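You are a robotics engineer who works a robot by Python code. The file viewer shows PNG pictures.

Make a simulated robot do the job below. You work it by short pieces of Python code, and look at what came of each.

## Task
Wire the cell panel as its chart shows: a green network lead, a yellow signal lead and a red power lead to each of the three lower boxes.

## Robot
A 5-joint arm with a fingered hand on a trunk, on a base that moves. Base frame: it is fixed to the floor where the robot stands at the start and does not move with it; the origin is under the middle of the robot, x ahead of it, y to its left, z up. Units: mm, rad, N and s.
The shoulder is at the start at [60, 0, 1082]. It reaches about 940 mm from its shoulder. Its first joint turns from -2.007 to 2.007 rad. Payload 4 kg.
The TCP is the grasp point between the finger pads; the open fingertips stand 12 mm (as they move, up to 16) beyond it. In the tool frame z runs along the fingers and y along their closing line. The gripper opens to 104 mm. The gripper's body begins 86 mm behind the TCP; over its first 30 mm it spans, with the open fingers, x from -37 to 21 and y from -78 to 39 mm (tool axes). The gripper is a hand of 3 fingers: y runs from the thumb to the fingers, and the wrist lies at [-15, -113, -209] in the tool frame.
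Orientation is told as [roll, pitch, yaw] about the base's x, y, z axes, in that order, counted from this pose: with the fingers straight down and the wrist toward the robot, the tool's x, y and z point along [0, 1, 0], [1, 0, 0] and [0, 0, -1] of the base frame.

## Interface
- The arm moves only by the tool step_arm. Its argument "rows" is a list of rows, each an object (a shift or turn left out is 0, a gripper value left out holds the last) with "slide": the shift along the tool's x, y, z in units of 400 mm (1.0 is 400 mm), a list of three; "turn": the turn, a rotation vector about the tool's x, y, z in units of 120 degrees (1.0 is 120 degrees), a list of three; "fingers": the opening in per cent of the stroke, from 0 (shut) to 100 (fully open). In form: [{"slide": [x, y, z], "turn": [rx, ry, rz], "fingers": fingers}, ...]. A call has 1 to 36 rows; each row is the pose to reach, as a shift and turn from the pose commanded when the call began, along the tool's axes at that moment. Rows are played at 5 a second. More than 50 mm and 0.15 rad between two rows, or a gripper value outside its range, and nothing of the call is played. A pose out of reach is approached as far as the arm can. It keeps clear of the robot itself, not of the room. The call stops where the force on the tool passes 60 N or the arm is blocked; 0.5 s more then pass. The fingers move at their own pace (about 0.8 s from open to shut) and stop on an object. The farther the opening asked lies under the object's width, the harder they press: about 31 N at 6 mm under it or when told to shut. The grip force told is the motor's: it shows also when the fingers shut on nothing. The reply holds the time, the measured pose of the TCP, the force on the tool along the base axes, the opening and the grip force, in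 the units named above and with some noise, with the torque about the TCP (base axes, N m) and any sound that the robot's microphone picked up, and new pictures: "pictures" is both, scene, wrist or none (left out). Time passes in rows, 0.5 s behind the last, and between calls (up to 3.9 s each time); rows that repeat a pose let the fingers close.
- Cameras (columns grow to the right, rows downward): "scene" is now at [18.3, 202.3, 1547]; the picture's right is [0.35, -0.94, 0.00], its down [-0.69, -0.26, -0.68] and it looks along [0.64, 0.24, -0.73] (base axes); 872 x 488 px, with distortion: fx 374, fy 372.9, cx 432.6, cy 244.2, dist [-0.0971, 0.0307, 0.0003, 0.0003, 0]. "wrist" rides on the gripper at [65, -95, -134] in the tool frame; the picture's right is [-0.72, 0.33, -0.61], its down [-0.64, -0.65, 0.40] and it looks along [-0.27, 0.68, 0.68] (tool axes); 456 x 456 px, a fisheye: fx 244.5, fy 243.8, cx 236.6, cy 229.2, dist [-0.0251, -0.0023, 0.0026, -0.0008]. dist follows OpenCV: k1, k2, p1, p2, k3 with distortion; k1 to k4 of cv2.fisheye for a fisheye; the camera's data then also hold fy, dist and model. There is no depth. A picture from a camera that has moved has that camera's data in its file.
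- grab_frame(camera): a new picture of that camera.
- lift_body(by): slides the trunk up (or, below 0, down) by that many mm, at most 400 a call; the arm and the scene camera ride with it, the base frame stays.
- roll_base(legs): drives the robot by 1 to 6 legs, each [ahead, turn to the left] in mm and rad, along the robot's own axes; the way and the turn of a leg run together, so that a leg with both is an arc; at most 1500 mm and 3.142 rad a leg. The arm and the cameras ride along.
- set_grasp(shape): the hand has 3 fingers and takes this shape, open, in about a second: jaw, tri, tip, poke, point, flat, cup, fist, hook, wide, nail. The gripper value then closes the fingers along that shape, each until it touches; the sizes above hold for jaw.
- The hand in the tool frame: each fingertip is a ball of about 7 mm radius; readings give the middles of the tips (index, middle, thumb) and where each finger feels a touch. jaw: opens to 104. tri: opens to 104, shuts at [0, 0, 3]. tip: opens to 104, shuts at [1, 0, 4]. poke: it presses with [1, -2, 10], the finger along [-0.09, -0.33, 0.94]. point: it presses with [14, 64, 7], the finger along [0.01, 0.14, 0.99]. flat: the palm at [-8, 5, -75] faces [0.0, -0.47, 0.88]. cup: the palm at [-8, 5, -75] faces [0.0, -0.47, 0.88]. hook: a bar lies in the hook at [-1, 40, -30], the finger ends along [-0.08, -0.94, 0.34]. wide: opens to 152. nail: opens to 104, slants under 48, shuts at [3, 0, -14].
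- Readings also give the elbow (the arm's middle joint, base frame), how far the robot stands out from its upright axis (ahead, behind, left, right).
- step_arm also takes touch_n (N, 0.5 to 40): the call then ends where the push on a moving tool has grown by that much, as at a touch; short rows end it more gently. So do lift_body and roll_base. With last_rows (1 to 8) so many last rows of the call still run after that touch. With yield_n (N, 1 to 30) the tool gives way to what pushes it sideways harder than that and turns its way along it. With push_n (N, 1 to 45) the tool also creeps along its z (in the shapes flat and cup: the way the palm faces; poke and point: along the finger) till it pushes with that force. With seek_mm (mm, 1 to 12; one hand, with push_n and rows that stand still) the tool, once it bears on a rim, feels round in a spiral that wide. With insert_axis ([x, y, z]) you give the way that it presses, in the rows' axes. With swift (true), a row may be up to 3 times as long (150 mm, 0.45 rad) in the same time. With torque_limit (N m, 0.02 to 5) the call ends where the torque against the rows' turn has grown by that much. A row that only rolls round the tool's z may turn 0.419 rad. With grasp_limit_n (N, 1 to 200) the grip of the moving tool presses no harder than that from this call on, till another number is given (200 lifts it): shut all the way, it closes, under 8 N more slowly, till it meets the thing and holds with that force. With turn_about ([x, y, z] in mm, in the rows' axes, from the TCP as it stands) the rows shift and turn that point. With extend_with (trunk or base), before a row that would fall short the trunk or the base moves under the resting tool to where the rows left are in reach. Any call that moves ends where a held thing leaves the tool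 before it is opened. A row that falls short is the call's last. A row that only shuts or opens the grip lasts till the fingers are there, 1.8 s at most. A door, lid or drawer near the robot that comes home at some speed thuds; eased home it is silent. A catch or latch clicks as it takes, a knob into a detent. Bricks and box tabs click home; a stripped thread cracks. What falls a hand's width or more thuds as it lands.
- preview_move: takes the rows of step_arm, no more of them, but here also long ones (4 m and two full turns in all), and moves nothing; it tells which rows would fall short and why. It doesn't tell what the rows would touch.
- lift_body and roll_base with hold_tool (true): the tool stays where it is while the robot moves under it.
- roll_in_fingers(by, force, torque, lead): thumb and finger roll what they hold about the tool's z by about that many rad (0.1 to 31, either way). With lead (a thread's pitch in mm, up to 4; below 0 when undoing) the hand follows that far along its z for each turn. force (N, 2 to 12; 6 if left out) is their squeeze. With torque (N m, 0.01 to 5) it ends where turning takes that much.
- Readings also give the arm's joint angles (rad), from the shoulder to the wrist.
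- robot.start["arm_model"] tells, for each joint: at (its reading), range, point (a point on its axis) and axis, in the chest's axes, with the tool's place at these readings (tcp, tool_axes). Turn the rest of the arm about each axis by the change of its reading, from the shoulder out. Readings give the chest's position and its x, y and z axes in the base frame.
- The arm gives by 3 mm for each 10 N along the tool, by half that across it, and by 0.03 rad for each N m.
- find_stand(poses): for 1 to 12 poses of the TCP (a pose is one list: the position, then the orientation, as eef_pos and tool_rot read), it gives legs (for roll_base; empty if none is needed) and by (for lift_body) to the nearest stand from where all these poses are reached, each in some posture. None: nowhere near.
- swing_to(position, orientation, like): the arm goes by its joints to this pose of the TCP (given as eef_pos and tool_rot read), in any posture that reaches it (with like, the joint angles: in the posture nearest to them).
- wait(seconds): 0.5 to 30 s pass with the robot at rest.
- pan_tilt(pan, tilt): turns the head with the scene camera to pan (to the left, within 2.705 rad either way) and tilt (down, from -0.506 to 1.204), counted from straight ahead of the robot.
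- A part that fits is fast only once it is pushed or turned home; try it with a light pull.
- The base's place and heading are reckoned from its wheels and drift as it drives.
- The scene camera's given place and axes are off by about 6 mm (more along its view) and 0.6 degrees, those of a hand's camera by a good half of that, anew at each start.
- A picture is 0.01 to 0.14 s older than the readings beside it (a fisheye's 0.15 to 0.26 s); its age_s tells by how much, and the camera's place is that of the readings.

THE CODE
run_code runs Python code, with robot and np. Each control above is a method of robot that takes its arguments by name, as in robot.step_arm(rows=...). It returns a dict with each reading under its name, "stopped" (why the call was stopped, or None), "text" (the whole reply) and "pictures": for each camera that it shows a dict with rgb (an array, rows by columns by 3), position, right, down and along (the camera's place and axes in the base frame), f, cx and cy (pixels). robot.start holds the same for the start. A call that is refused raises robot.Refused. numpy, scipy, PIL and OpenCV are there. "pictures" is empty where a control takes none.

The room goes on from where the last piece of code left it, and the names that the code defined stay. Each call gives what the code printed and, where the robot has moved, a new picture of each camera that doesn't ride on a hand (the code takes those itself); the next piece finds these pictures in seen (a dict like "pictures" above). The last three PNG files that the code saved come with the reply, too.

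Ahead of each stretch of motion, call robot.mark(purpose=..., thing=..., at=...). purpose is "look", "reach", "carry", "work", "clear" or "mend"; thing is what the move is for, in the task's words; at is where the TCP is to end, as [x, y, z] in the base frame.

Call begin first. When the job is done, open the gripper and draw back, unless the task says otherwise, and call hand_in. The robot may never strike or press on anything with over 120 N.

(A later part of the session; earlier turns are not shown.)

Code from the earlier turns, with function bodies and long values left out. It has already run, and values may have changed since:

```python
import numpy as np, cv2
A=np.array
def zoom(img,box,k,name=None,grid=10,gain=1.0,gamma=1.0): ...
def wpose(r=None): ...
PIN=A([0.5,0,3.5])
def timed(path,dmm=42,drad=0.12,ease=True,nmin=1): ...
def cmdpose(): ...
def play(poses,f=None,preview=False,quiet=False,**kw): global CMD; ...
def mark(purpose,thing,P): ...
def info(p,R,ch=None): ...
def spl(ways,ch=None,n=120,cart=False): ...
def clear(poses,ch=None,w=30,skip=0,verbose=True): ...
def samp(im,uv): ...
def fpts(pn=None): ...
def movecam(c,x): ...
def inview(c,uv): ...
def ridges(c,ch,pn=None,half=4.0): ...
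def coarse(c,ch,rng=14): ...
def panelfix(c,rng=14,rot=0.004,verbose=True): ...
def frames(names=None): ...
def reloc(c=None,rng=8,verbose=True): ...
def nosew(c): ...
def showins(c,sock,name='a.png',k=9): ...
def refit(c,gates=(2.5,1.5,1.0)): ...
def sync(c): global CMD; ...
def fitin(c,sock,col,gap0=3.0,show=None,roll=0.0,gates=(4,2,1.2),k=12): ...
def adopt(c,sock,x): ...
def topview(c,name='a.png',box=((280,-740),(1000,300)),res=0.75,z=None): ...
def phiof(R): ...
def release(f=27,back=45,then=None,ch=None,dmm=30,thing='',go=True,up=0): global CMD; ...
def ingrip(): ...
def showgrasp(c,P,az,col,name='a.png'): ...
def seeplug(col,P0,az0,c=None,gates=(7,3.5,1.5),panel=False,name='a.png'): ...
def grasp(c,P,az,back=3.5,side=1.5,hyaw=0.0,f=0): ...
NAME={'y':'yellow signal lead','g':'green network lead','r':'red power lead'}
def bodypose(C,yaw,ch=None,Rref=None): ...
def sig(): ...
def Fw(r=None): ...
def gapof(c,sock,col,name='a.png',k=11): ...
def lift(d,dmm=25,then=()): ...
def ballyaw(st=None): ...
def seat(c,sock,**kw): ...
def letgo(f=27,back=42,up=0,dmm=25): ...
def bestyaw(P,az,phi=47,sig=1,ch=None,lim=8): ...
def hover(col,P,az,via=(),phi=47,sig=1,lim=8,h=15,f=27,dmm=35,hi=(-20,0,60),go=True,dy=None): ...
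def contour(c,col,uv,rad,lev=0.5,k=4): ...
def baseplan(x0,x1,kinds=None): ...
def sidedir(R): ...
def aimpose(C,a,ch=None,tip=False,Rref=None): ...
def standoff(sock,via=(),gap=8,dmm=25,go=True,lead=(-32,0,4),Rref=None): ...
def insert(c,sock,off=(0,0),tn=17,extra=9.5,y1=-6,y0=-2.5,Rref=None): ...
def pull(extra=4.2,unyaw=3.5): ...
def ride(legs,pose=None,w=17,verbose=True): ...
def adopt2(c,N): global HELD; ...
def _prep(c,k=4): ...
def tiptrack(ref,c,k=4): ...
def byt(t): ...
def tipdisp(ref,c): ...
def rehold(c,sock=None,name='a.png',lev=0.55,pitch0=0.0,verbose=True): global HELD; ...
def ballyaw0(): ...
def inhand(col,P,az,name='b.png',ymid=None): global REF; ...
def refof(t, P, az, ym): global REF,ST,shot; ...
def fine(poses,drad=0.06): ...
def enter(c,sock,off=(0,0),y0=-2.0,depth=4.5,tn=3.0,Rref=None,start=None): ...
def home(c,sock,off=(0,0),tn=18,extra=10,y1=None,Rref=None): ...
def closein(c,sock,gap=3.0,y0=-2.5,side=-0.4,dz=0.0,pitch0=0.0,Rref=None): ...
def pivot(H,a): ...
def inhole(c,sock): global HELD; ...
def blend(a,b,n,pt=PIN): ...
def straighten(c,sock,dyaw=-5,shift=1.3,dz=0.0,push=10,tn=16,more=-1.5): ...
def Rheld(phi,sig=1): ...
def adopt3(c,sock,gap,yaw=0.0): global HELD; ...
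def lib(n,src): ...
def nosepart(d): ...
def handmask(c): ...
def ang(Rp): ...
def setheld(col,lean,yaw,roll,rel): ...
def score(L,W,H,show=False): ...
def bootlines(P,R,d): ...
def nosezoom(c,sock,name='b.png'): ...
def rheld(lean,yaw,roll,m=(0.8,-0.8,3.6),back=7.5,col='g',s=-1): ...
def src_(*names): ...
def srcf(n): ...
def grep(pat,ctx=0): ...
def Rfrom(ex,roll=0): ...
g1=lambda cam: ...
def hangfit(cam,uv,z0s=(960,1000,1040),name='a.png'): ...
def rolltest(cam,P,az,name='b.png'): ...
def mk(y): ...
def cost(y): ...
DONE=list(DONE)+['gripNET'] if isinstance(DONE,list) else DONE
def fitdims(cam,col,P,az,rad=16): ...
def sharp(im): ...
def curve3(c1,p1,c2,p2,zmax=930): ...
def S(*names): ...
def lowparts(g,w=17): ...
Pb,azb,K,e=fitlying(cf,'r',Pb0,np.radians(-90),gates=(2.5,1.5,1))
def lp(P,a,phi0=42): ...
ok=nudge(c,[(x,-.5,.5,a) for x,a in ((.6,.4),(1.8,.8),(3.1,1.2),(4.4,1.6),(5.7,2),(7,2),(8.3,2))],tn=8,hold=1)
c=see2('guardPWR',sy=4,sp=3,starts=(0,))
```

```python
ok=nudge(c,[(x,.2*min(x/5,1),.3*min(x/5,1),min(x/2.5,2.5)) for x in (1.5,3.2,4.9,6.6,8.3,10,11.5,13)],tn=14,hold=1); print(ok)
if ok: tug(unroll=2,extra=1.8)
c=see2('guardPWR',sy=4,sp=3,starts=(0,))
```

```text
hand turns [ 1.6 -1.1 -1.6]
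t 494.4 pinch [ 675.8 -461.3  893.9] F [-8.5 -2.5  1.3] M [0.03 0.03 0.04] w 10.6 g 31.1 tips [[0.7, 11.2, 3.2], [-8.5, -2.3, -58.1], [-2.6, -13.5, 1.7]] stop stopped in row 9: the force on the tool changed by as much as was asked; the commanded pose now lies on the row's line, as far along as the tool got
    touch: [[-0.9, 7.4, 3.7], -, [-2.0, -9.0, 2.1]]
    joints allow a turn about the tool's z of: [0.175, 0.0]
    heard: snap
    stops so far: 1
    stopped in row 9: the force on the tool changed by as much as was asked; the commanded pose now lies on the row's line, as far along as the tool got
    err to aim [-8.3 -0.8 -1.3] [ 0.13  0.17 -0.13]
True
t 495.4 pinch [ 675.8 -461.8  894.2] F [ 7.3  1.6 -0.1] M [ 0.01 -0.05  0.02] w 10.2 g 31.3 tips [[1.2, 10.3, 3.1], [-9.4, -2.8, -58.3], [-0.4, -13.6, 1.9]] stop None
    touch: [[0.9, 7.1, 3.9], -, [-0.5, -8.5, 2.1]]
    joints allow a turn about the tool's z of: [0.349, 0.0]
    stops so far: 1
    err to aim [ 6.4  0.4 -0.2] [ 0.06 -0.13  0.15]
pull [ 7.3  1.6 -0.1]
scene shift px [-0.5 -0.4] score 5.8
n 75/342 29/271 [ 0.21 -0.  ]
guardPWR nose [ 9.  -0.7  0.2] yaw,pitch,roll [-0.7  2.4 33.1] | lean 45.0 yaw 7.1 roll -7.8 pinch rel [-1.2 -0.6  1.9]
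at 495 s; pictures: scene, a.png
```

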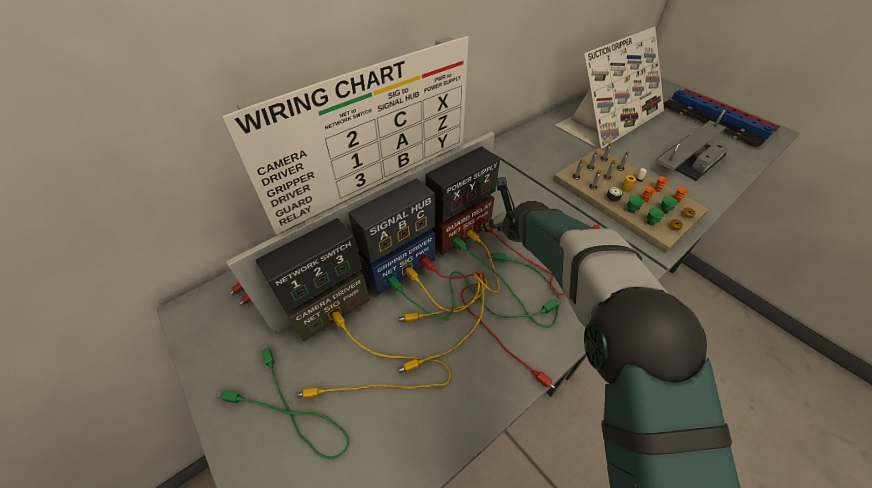

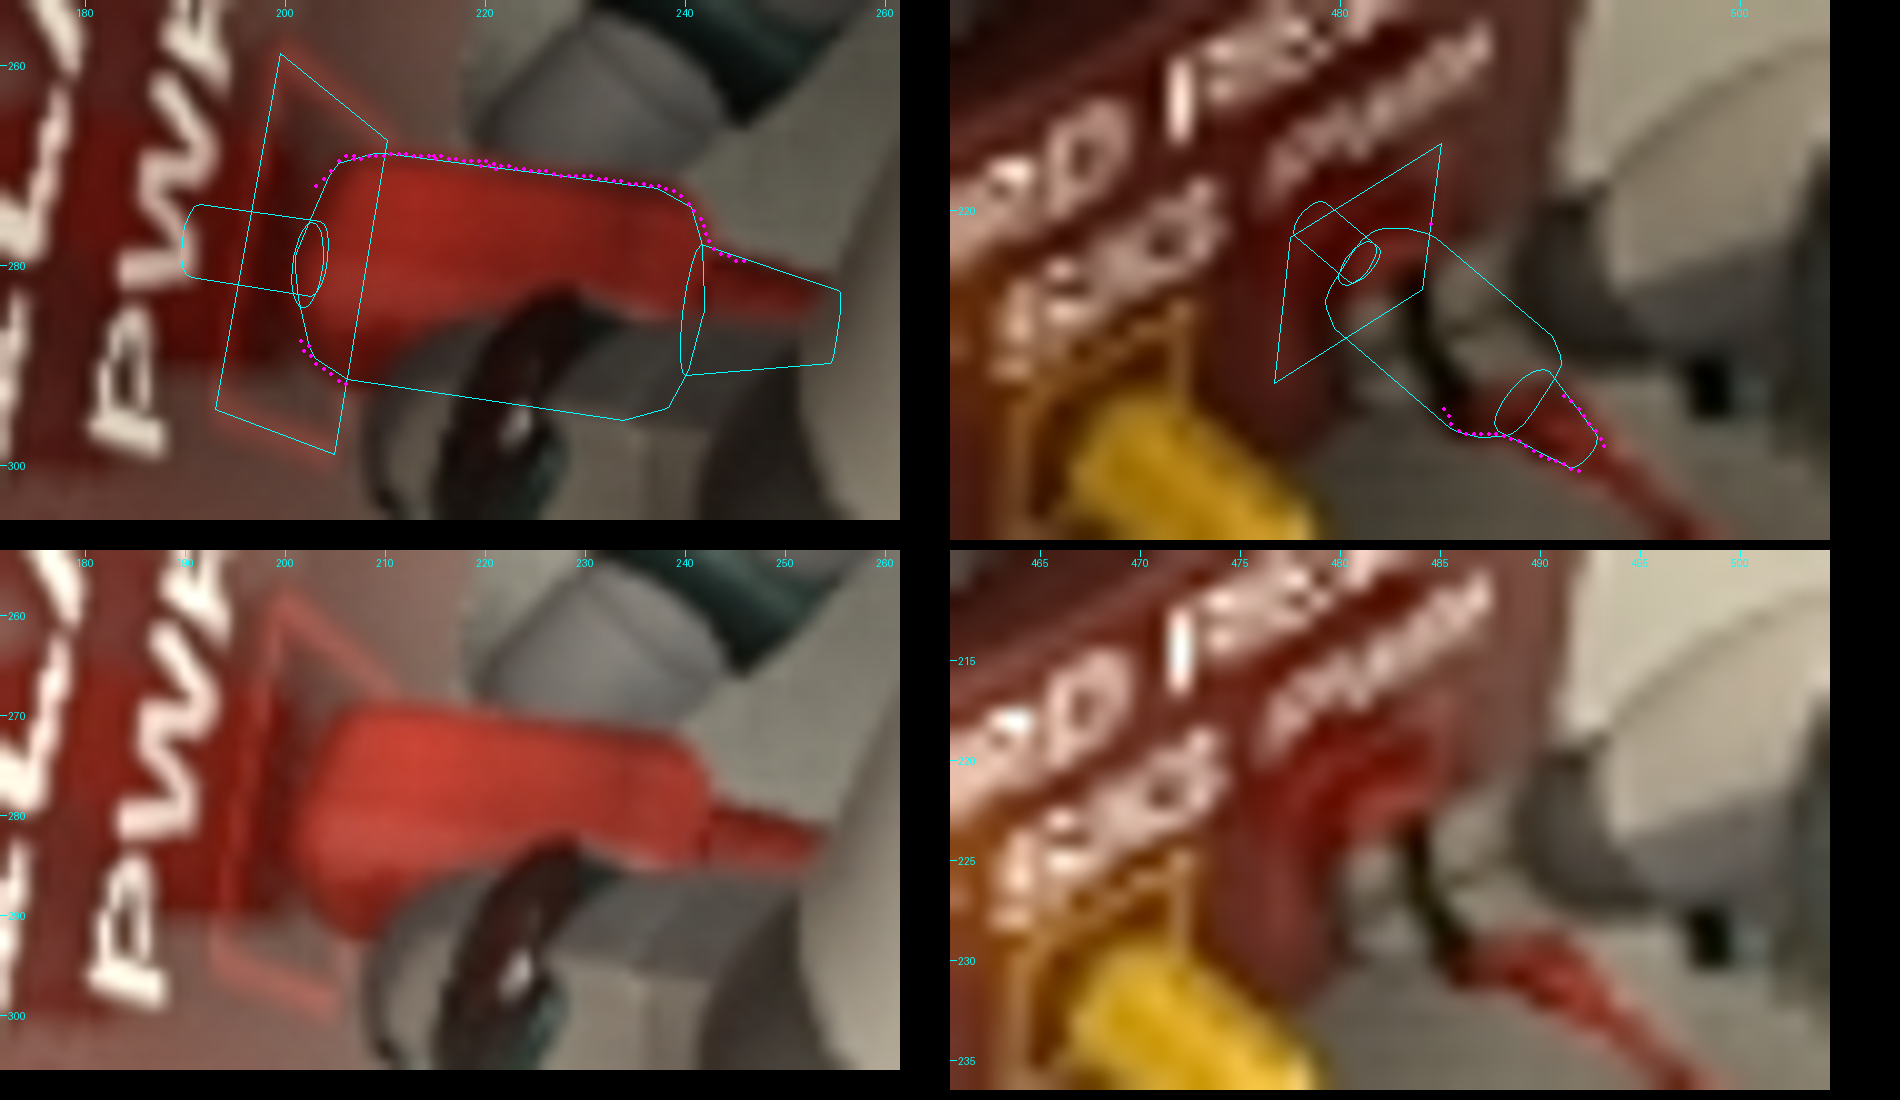

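```python
DONE.append('guardPWR')
lib(60,'''
def letoff(keys,back=40,up=5,f=27,dmm=42,drad=.133,go=True):
    """ease off the pull, open, draw back along the fingers and go on through the keys"""
    p,R=cmdpose(); ez=A([max(Fw()[0],0)/2.45,0,0]); e=snap5(p+ez,R)
    b1=snap5(p-R[:,2]*back*.35+[-2,0,up*.4],R); b2=snap5(p-R[:,2]*back+[-12,0,up],R)
    pa=timed(path5([key5(b1),key5(b2)]+list(keys),start=e),dmm=dmm,drad=drad); bb,qm,rm=clear(pa[1:],w=f); print(len(pa),'rows')
    if not go: return pa
    assert qm>.02 and rm<.99 and min(v[0] for v in bb.values())>5
    mark('clear',NAME[HELD['col']],pa[-1][0]); return play([e,e]+pa,f=[0,f]+[f]*len(pa),grasp_limit_n=200)
def tug(unroll=2.0,want=5.0):
    """ease off the push and pull lightly, taking back the hand's turn"""
    F=Fw(); L=(max(-F[0],0)+want)/2.4; n=int(np.ceil(L/2.3)); p,R=cmdpose(); P=p+R@PIN; poses=[]
    lat=A([0,F[1],F[2]])*0.2
    for t in np.linspace(0,1,n+1)[1:]:
        Rn=R@Rv(AT*np.radians(-unroll*t*sig())); Pn=P+[-L*t,0,0]+lat*t; _,Rn=snap5(Pn-Rn@PIN,Rn); poses.append((Pn-Rn@PIN,Rn))
    r=play(poses+poses[-1:],touch_n=float(max(-F[0],0)+6.0)); print('pull',Fw().round(1)); return r
''')
cf=c['cf']; zoom(cf,(440,190,680,350),5,'a.png',20,gain=1.4)
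sync(c); pa=letoff([(590,-420,1010,60,.9),(530,-280,1060,85,-.2),(500,-190,1060,105,-1.3)],go=False)
for p_,R_ in pa[::4]+pa[-1:]: print((p_+R_@PIN).round(),info(p_,R_))
```

```text
clear {'table': (53.2, 0, 0), 'boxes': (35.1, 0, 1)} qmargin 0.40 reach 0.901
29 rows
[ 667. -464.  903.] q [-0.96  0.96  1.19  0.31  1.48] err -0.000 reach 0.883 margin 0.99
[ 603. -443.  985.] q [-0.93  0.7   1.35  0.49  1.13] err -0.000 reach 0.844 margin 1.02
[ 576. -394. 1026.] q [-0.97  0.63  1.28  0.79  0.68] err 0.000 reach 0.862 margin 0.94
[ 551. -337. 1049.] q [-1.04  0.61  1.2   1.06  0.26] err 0.000 reach 0.881 margin 0.91
[ 532. -286. 1060.] q [-1.13  0.63  1.14  1.27 -0.14] err 0.000 reach 0.896 margin 0.74
[ 518. -246. 1060.] q [-1.21  0.65  1.11  1.41 -0.56] err 0.000 reach 0.901 margin 0.59
[ 506. -212. 1060.] q [-1.29  0.65  1.13  1.53 -0.97] err 0.000 reach 0.898 margin 0.48
[ 500. -190. 1060.] q [-1.35  0.65  1.14  1.61 -1.3 ] err 0.000 reach 0.895 margin 0.40
[ 500. -190. 1060.] q [-1.35  0.65  1.14  1.61 -1.3 ] err 0.000 reach 0.895 margin 0.40
at 495 s; pictures: a.png
```

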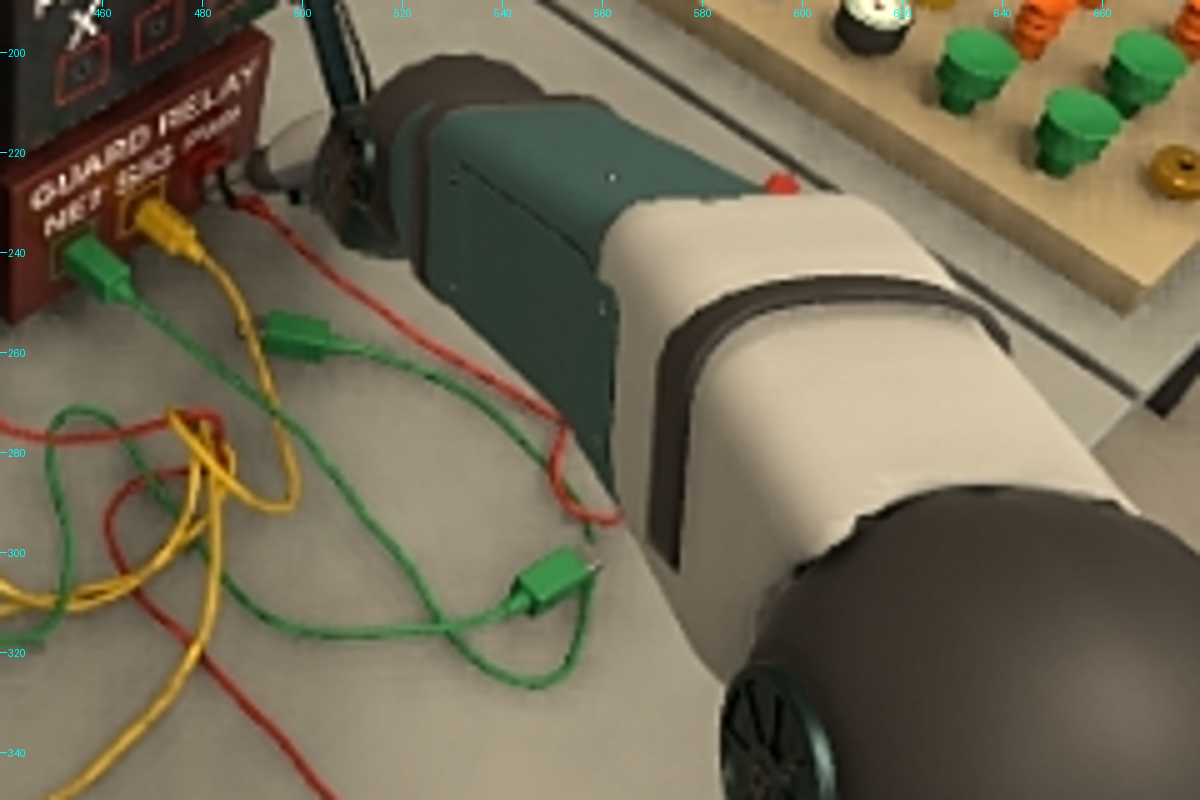

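```python
IB=A([0,21.3,4.5])
def ikey(Pi,beta,q5):
    """key that puts the index tip at Pi"""
    g=pose5(A(Pi,float),beta,q5,pt=IB); return np.r_[g[0]+g[1]@PIN,beta,q5]
k=ikey((490,-698,888),52,1.15); g=pose5(k[:3],k[3],k[4]); print(info(*g),'thumb',(g[0]+g[1]@A([0,-21.5,3])).round())
letoff([(610,-490,950,52,1.35),(530,-630,940,52,1.2),k])
c,P,az=seeplug('r',Pb,-93,panel=False); zoom(c['fix'],(0,0,456,456),2,'b.png',20,gain=1.3)
```

```text
q [-0.61  1.09  0.92  0.46  1.15] err -0.000 reach 0.938 margin 0.89 thumb [ 500. -658.  901.]
clear {'table': (32.4, 8, 0), 'boxes': (35.1, 0, 1), 'board': (35.4, 8, 4)} qmargin 0.89 reach 0.938
10 rows
t 498.8 pinch [ 491.7 -675.3  895. ] F [ 0.1 -0.6 -1.1] M [ 0.01 -0.01 -0.03] w 30.2 g 0.0 tips [[-0.1, 21.2, 3.5], [-7.8, -4.1, -47.4], [0.2, -21.6, 3.1]] stop None
    joints allow a turn about the tool's z of: [0.0, 0.0]
    stops so far: 1
    err to aim [-3.7  3.3  0.1] [-0.32 -0.32 -0.03]
plug [ 510.2 -696.7  857.4] az -77.6 n 118 e 0.12 pinch rel [-23.5 -15.2  38.6] phi 38.8 hand az -15.7
at 499 s; pictures: scene, a.png, b.png
```

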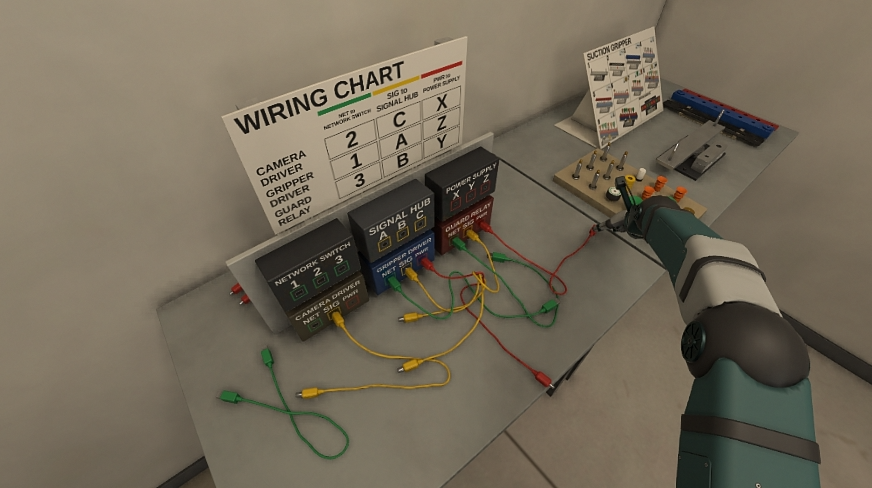

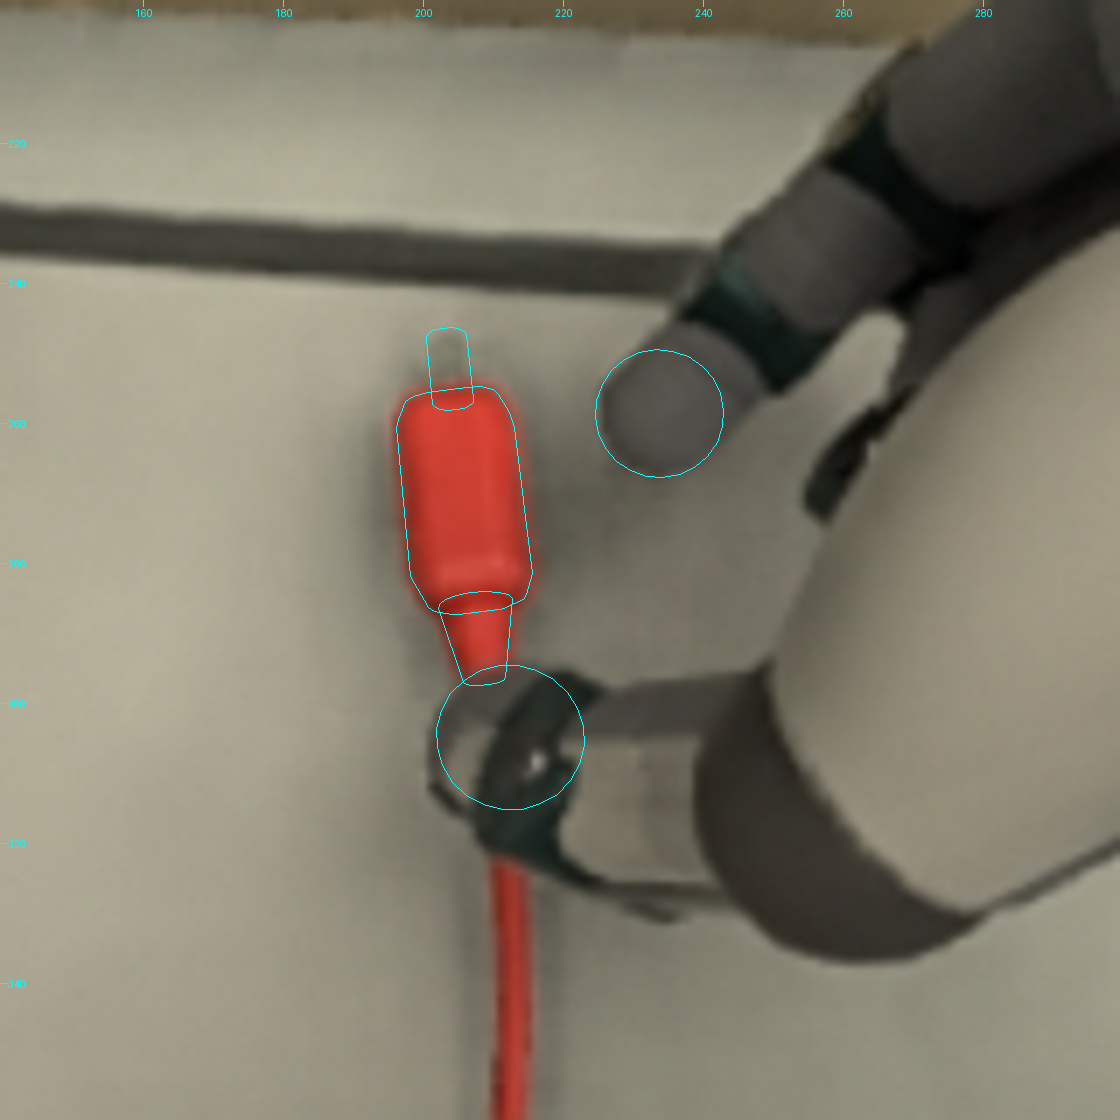

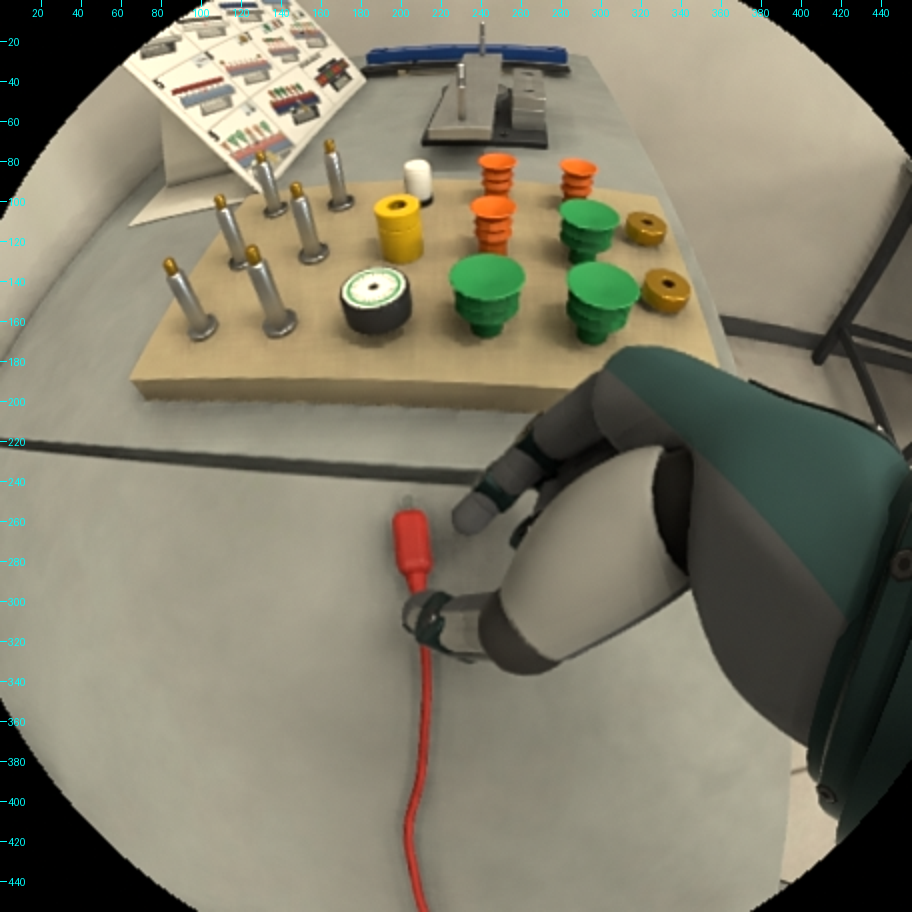

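```python
def sweepkeys(P,az,dth,rad=190,n=3,beta=52,q5=1.15,z=862.0,along=-1.0):
    C0=P[:2]-rad*dirn(az,0)[:2]; out=[]
    for t in np.linspace(0,1,n+1)[1:]:
        a=az+dth*t; Pp=C0+(rad+along)*dirn(a,0)[:2]+15*dirn(a-90,0)[:2]; out.append(ikey((Pp[0],Pp[1],z),beta,q5))
    return out
sync(c); a0=np.degrees(az); S0=P+dirn(a0-90,0)*21-dirn(a0,0)*1
keys=[ikey((S0[0],S0[1],868),52,1.15),ikey((S0[0]+4,S0[1]+1,862.5),52,1.15)]+sweepkeys(P,a0,24)
pa=timed(path5(keys),dmm=13); b,qm,rm=clear(pa,w=27); print(len(pa)); assert rm<.985
mark('work',NAME['r'],pa[-1][0]); play(pa,f=27)
c,P,az=seeplug('r',A([582,-665,857.4]),a0+24,panel=False)
```

```text
clear {'table': (6.4, 10, 0), 'board': (33.3, 2, 4)} qmargin 0.56 reach 0.982
11
t 501.4 pinch [ 573.1 -653.6  870.2] F [ 0.4 -0.2  0.5] M [ 0.04 -0.   -0.05] w 30.2 g 0.1 tips [[-0.1, 21.2, 3.5], [-7.8, -4.1, -47.4], [0.2, -21.6, 3.1]] stop None
    joints allow a turn about the tool's z of: [0.0, 0.0]
    stops so far: 1
    err to aim [ 0.2 -1.2  1.3] [-0.03 -0.17 -0.2 ]
plug [ 582.5 -665.5  857.4] az -58.6 n 128 e 0.23 pinch rel [-15.4  -0.6  11.6] phi 38.8 hand az -10.2
at 501 s; pictures: scene, a.png
```

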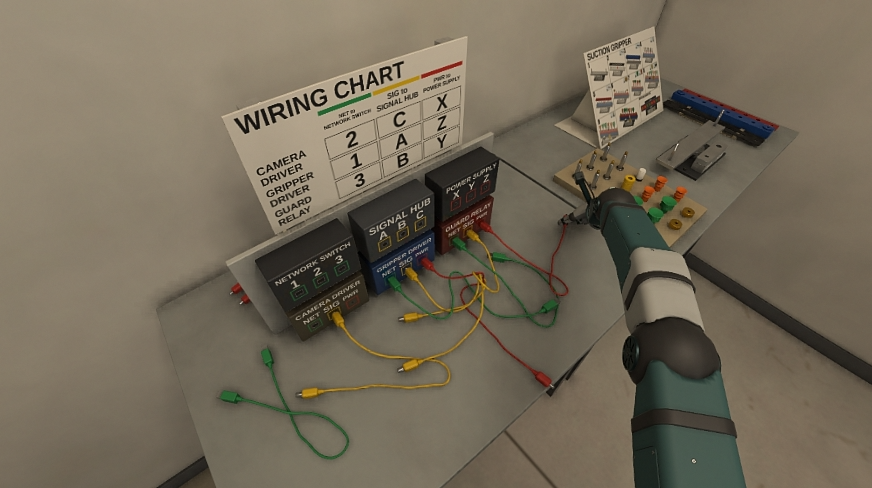

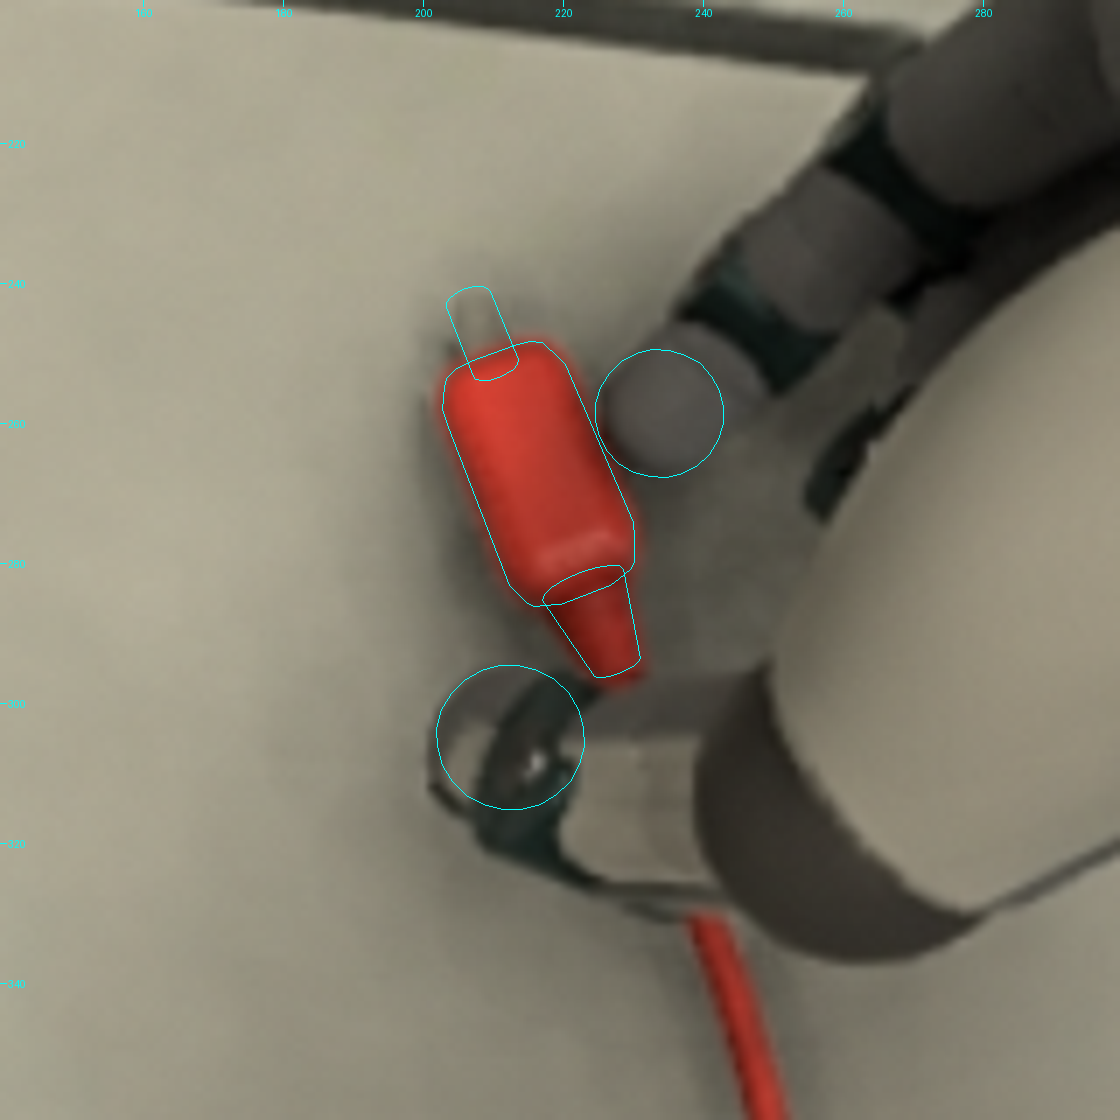

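```python
sync(c); a0=np.degrees(az)
keys=sweepkeys(P,a0,36,rad=150,beta=46,q5=1.15,along=3)
pa=timed(path5(keys),dmm=14); b,qm,rm=clear(pa,w=27); print(len(pa),[k_[:3].round().tolist() for k_ in keys]); assert rm<.99
play(pa,f=27)
c,P,az=seeplug('r',A([648,-592,857.4]),a0+33,panel=False); zoom(c['fix'],(0,0,456,456),2,'b.png',20,gain=1.3)
```

```text
clear {'table': (6.3, 8, 0), 'board': (59.3, 0, 13)} qmargin 0.58 reach 0.980
9 [[601.0, -638.0, 867.0], [623.0, -616.0, 867.0], [641.0, -589.0, 867.0]]
t 503.6 pinch [ 641.8 -590.7  866.9] F [-0.5  0.6 -0.7] M [-0.    0.01  0.  ] w 30.2 g 0.0 tips [[-0.1, 21.2, 3.5], [-7.8, -4.1, -47.4], [0.2, -21.6, 3.1]] stop None
    joints allow a turn about the tool's z of: [0.0, 0.0]
    stops so far: 1
    err to aim [ 1.2 -1.2 -0.5] [-0.05 -0.06 -0.07]
plug [ 647.2 -599.9  857.4] az -28.9 n 118 e 0.28 pinch rel [-10.6   4.8  10.1] phi 41.8 hand az -2.7
at 504 s; pictures: scene, a.png, b.png
```

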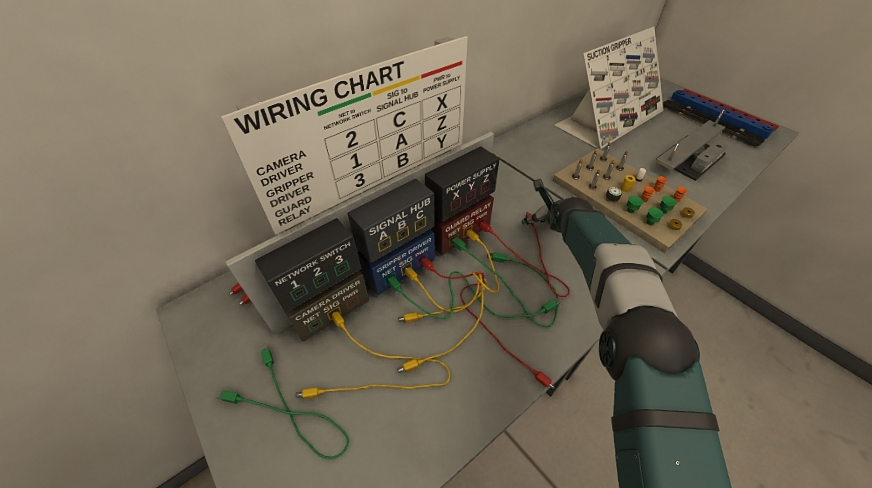

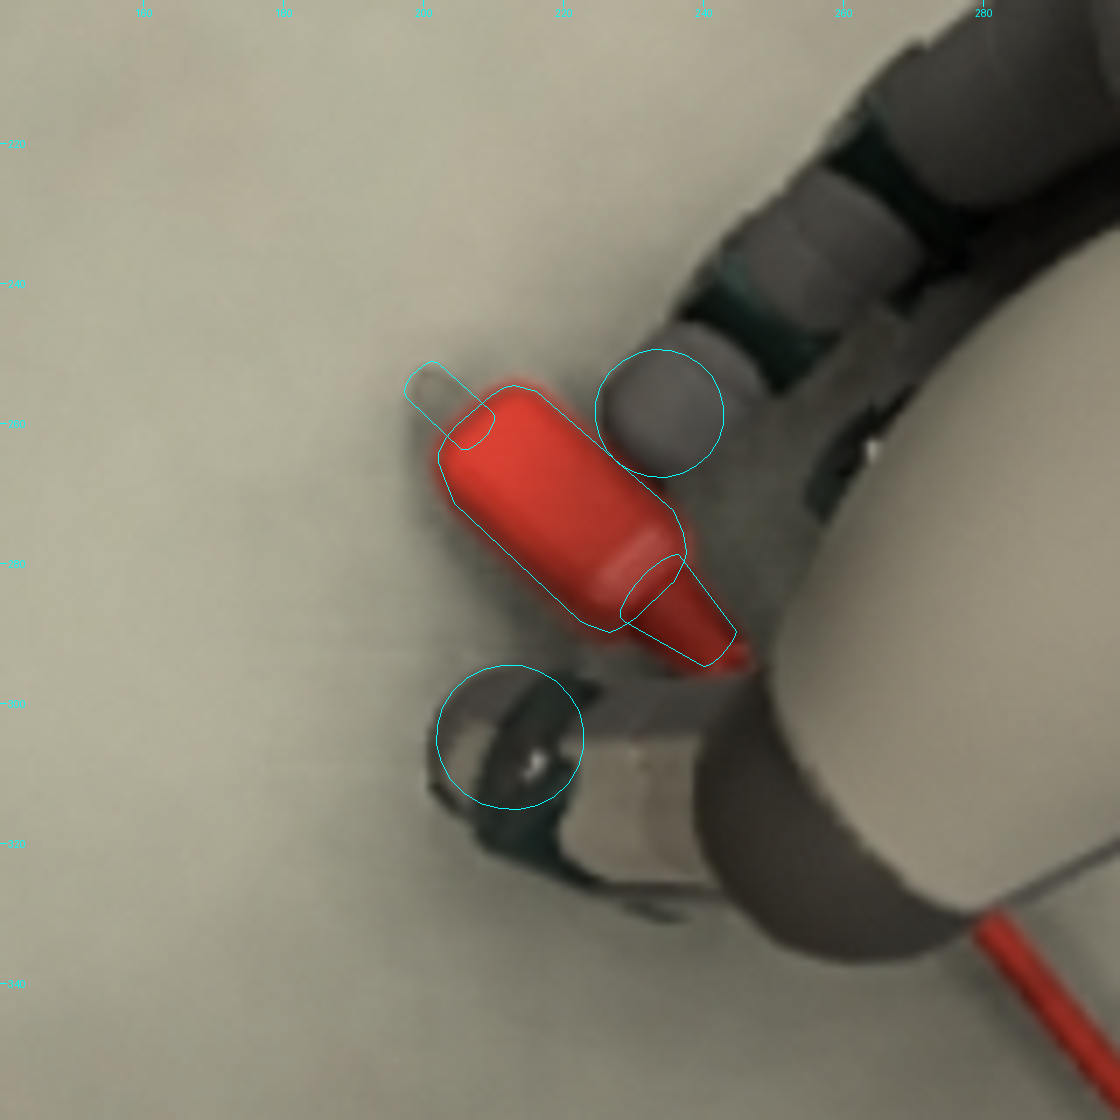

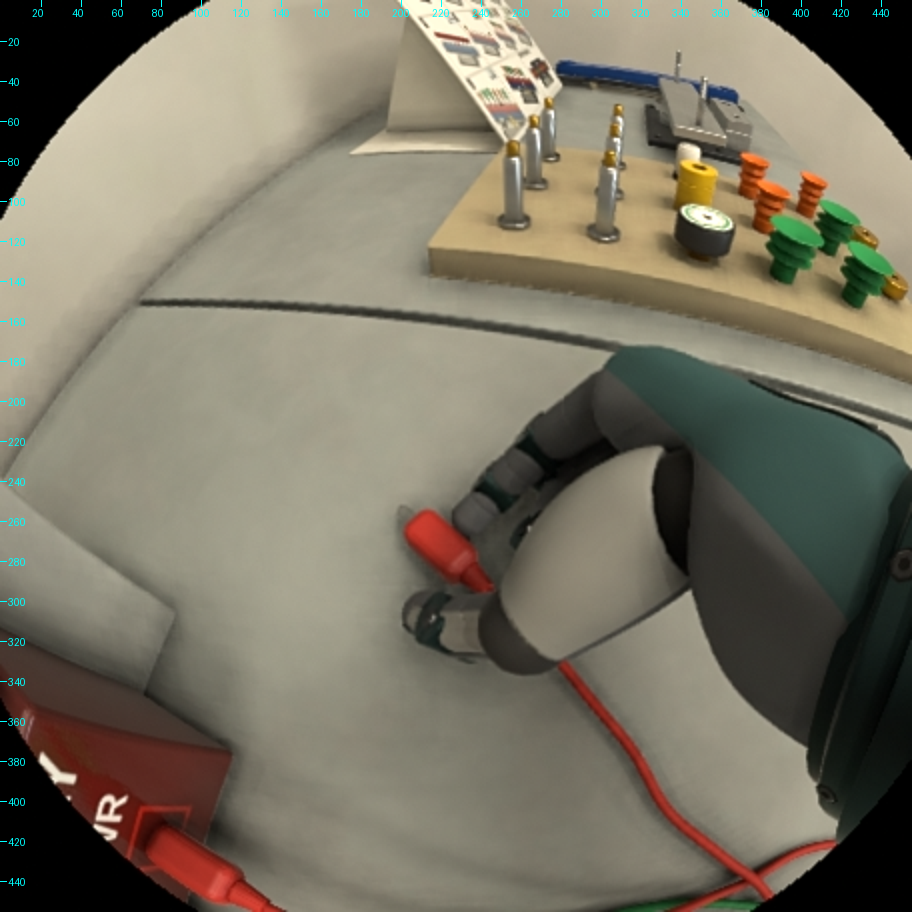

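```python
sync(c); a0=np.degrees(az)
ks=sweepkeys(P,a0,38,rad=115,along=3)
C0=P[:2]-115*dirn(a0,0)[:2]; pts=[C0+118*dirn(a0+38*t,0)[:2]+15*dirn(a0+38*t-90,0)[:2] for t in (1/3,2/3,1)]
gl=lp((pts[2][0],pts[2][1]+21,861),6); kl=key5(gl); print(kl.round(2),leanof(gl[1],1))
keys=[ikey((pts[0][0],pts[0][1],862),42,1.14),ikey((pts[1][0],pts[1][1],861.7),38,1.11),ikey((pts[2][0],pts[2][1],861.3),kl[3]+1,kl[4])]
pa=timed(path5(keys),dmm=13); b,qm,rm=clear(pa,w=27); print(len(pa),[k_[:3].round().tolist() for k_ in keys]); assert rm<.99
play(pa,f=27)
c,P,az=seeplug('r',A([665,-530,857.4]),0,panel=True)
```

```text
[ 665.38 -519.41  861.     32.83    1.06] 47.23759212483056
clear {'table': (5.3, 7, 0), 'boxes': (22.6, 7, 1)} qmargin 0.75 reach 0.959
8 [[655.0, -571.0, 866.0], [662.0, -545.0, 865.0], [663.0, -519.0, 863.0]]
t 505.8 pinch [ 664.1 -520.5  863.3] F [0.8 0.5 1. ] M [-0.01  0.01 -0.02] w 30.2 g 0.1 tips [[-0.1, 21.2, 3.5], [-7.8, -4.1, -47.4], [0.2, -21.6, 3.1]] stop None
    joints allow a turn about the tool's z of: [0.0, 0.0]
    stops so far: 1
    err to aim [ 1.3 -1.2  0.6] [-0.07 -0.16 -0.12]
panel n 59 med px 0.06 shift [-0.5 -1.1 -0.3] rot [-0.18  0.05  0.24] sd [0.28 0.29 0.25]
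plug [ 672.7 -529.6  857.4] az -9.2 n 142 e 0.43 pinch rel [-10.8   6.3   5.2] phi 46.4 hand az 6.1
at 506 s; pictures: scene, a.png
```

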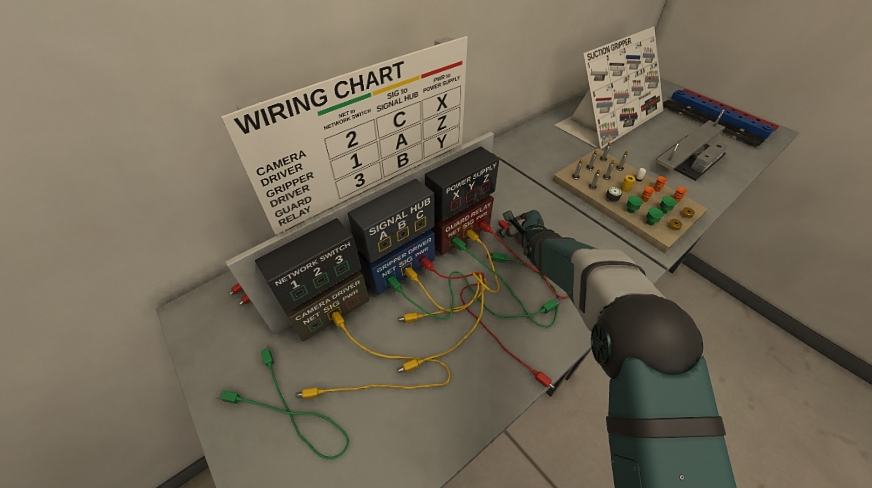

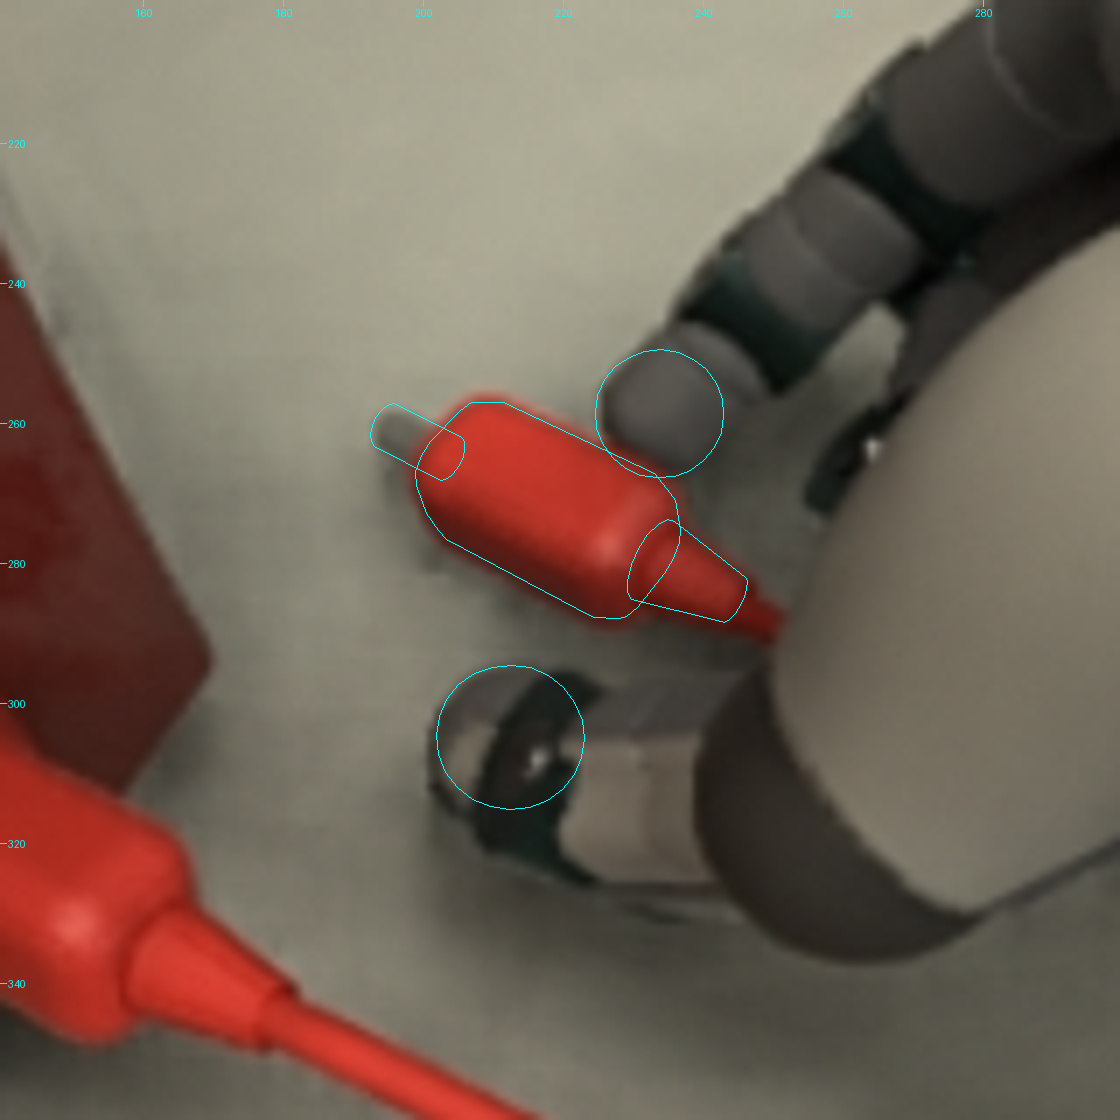

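```python
sync(c); e=dirn(-9,0); n=dirn(81,0)
def ip(Pi,a):
    g=lp(A(Pi)+dirn(a+90,0)*21.3,a); return g
Z0=861.0; B=A([P[0],P[1],Z0])
way=[ip(B-e*3-n*17.5,5),ip(B+e*7-n*17,4),ip(B+e*7.5-n*10,4),ip(B+e*5.5-n*2.5,4)]
pa=timed(spl([cmdpose()]+way,cart=True),dmm=6,drad=.06); b,qm,rm=clear(pa,w=27); print(len(pa),leanof(way[-1][1],1),(way[-1][0]+way[-1][1]@A([0,-21.6,3])).round(1))
play(pa,f=27,touch_n=4)
c,P,az=seeplug('r',P+[1,11,0],0,panel=True)
```

```text
clear {'table': (3.9, 7, 0), 'boxes': (7.0, 7, 1)} qmargin 1.03 reach 0.890
8 55.223410407164025 [ 674.1 -490.2  860.9]
t 507.8 pinch [ 677.2 -511.7  860.9] F [ 0.1 -0.8 -1.4] M [ 0.01  0.02 -0.01] w 30.2 g 0.1 tips [[-0.1, 21.2, 3.5], [-7.8, -4.1, -47.4], [0.2, -21.6, 3.1]] stop None
    joints allow a turn about the tool's z of: [0.0, 0.0]
    stops so far: 1
    err to aim [ 0.9 -0.  -0.1] [0.21 0.29 0.06]
panel n 62 med px 0.07 shift [-0.2  1.7 -0. ] rot [-0.08  0.13 -0.05] sd [0.22 0.32 0.33]
plug [ 673.5 -517.9  857.4] az 1.5 n 106 e 0.35 pinch rel [3.8 7.  3.6] phi 54.7 hand az 4.1
at 508 s; pictures: scene, a.png
```

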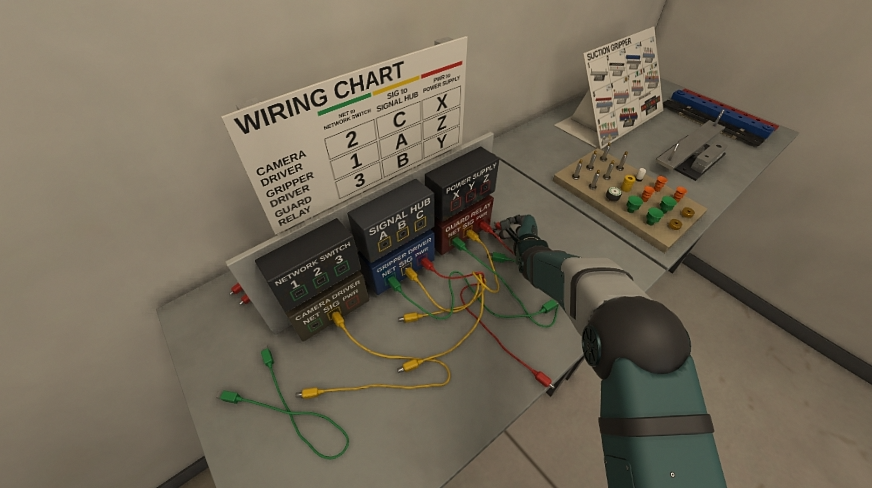

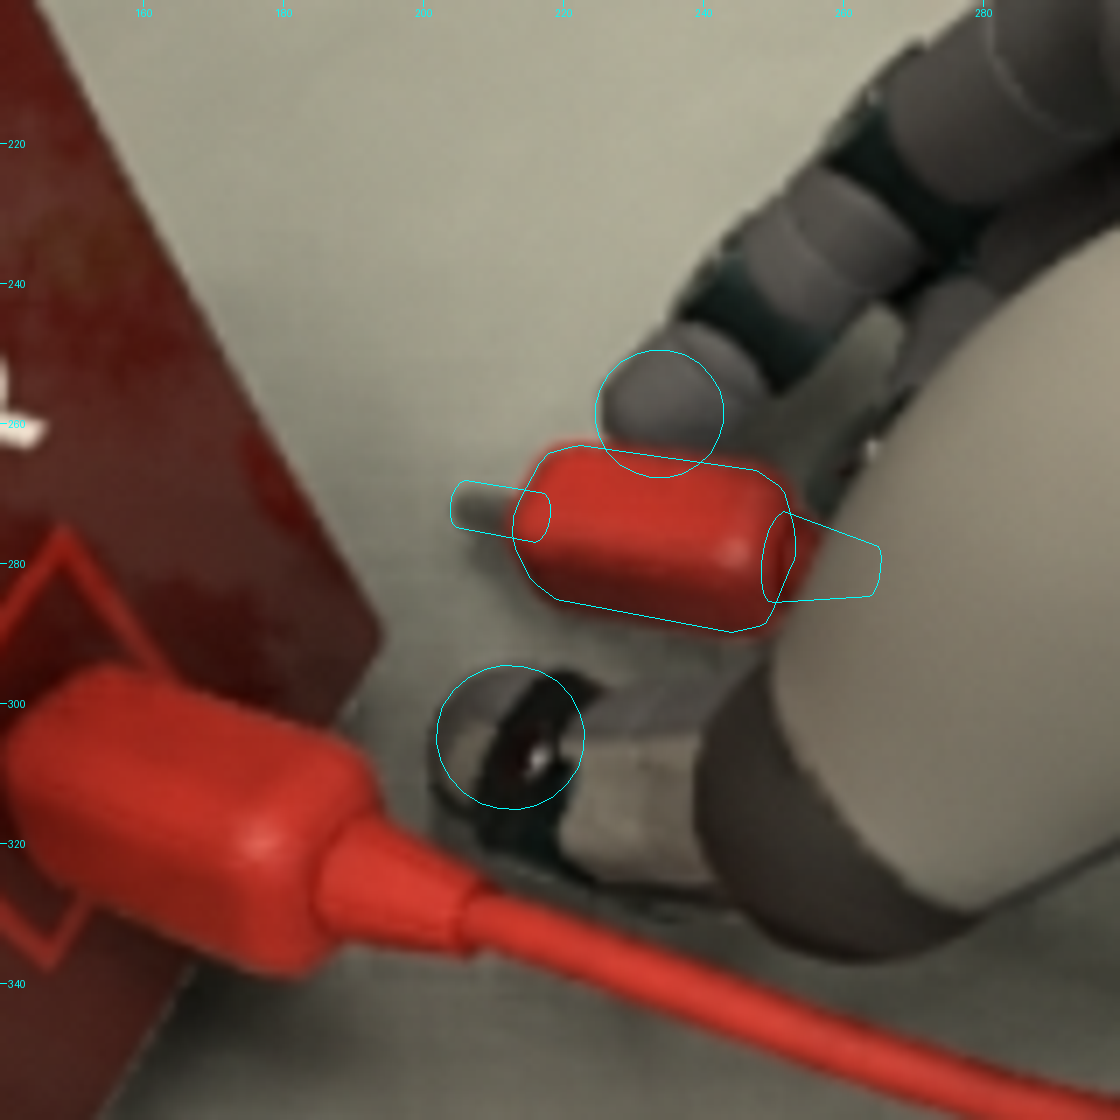

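```python
sync(c); e=dirn(2,0); n=dirn(92,0); B=A([P[0],P[1],860.8])
way=[lp(B+e*2.5+n*5,5),lp(B-e*1.8+n*3.5,6.5)]; print(leanof(way[-1][1],1))
pa=timed(spl([cmdpose()]+way,cart=True),dmm=4,drad=.06,ease=False); g=way[-1]; pa+=[(g[0]-[0,0,z],g[1]) for z in (.9,1.8,2.7,3.6)]
r=play(pa,touch_n=1.8); shut(200,up=0.2)
c=reloc(); Q2,Rq2=fit3([c['fix']],'r',P+[0,3,0],3,0,rolls=(0,))
p,R=c['tool']; print('pinch rel',(Rfrom(Rq2[:,0],0).T@(p+R@PIN-Q2)).round(1),'yaw off %.1f'%np.degrees(np.arcsin(R[:,1]@Rq2[:,0])),(p+R@PIN).round(1),leanof(R,1))
```

```text
47.79683468566529
t 510.1 pinch [ 670.2 -513.3  857.6] F [-0.1 -1.1 -0.3] M [ 0.04 -0.03 -0.01] w 24.3 g 5.4 tips [[0.9, 14.4, 3.4], [-7.2, -4.3, -51.6], [0.7, -17.1, 1.9]] stop stopped in row 7: the force on the tool changed by as much as was asked; the commanded pose now lies on the row's line, as far along as the tool got
    touch: [[1.6, 8.1, 2.5], -, -]
    joints allow a turn about the tool's z of: [0.0, 0.0]
    stops so far: 1
    stopped in row 7: the force on the tool changed by as much as was asked; the commanded pose now lies on the row's line, as far along as the tool got
    err to aim [-1.4  1.2  0.4] [ 0.06 -0.5  -0.26]
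t 511.0 pinch [ 670.3 -513.4  857.8] F [ 0.1 -0.1 -0.3] M [ 0.02 -0.01  0.  ] w 17.5 g 18.8 tips [[2.1, 11.9, 2.9], [-8.6, -3.1, -58.0], [1.0, -13.1, 2.2]] stop None
    touch: [[1.6, 7.6, 2.6], -, [0.7, -8.2, 1.9]]
    joints allow a turn about the tool's z of: [0.0, 0.0]
    stops so far: 1
    err to aim [ 0.1 -0.1  0. ] [0. 0. 0.]
panel n 62 med px 0.06 shift [ 0.4 -0.   1.1] rot [-0.15  0.01  0.06] sd [0.21 0.28 0.23]
roll0 0 score -16.8 [ 673.5 -514.1  858.5] [ 3.5 -5.4  2.8] [79] [0.09]
pinch rel [-2.1  0.2 -0.1] yaw off 2.9 [ 671.4 -514.   858.6] 48.05759645020096
at 511 s; pictures: scene, a.png
```

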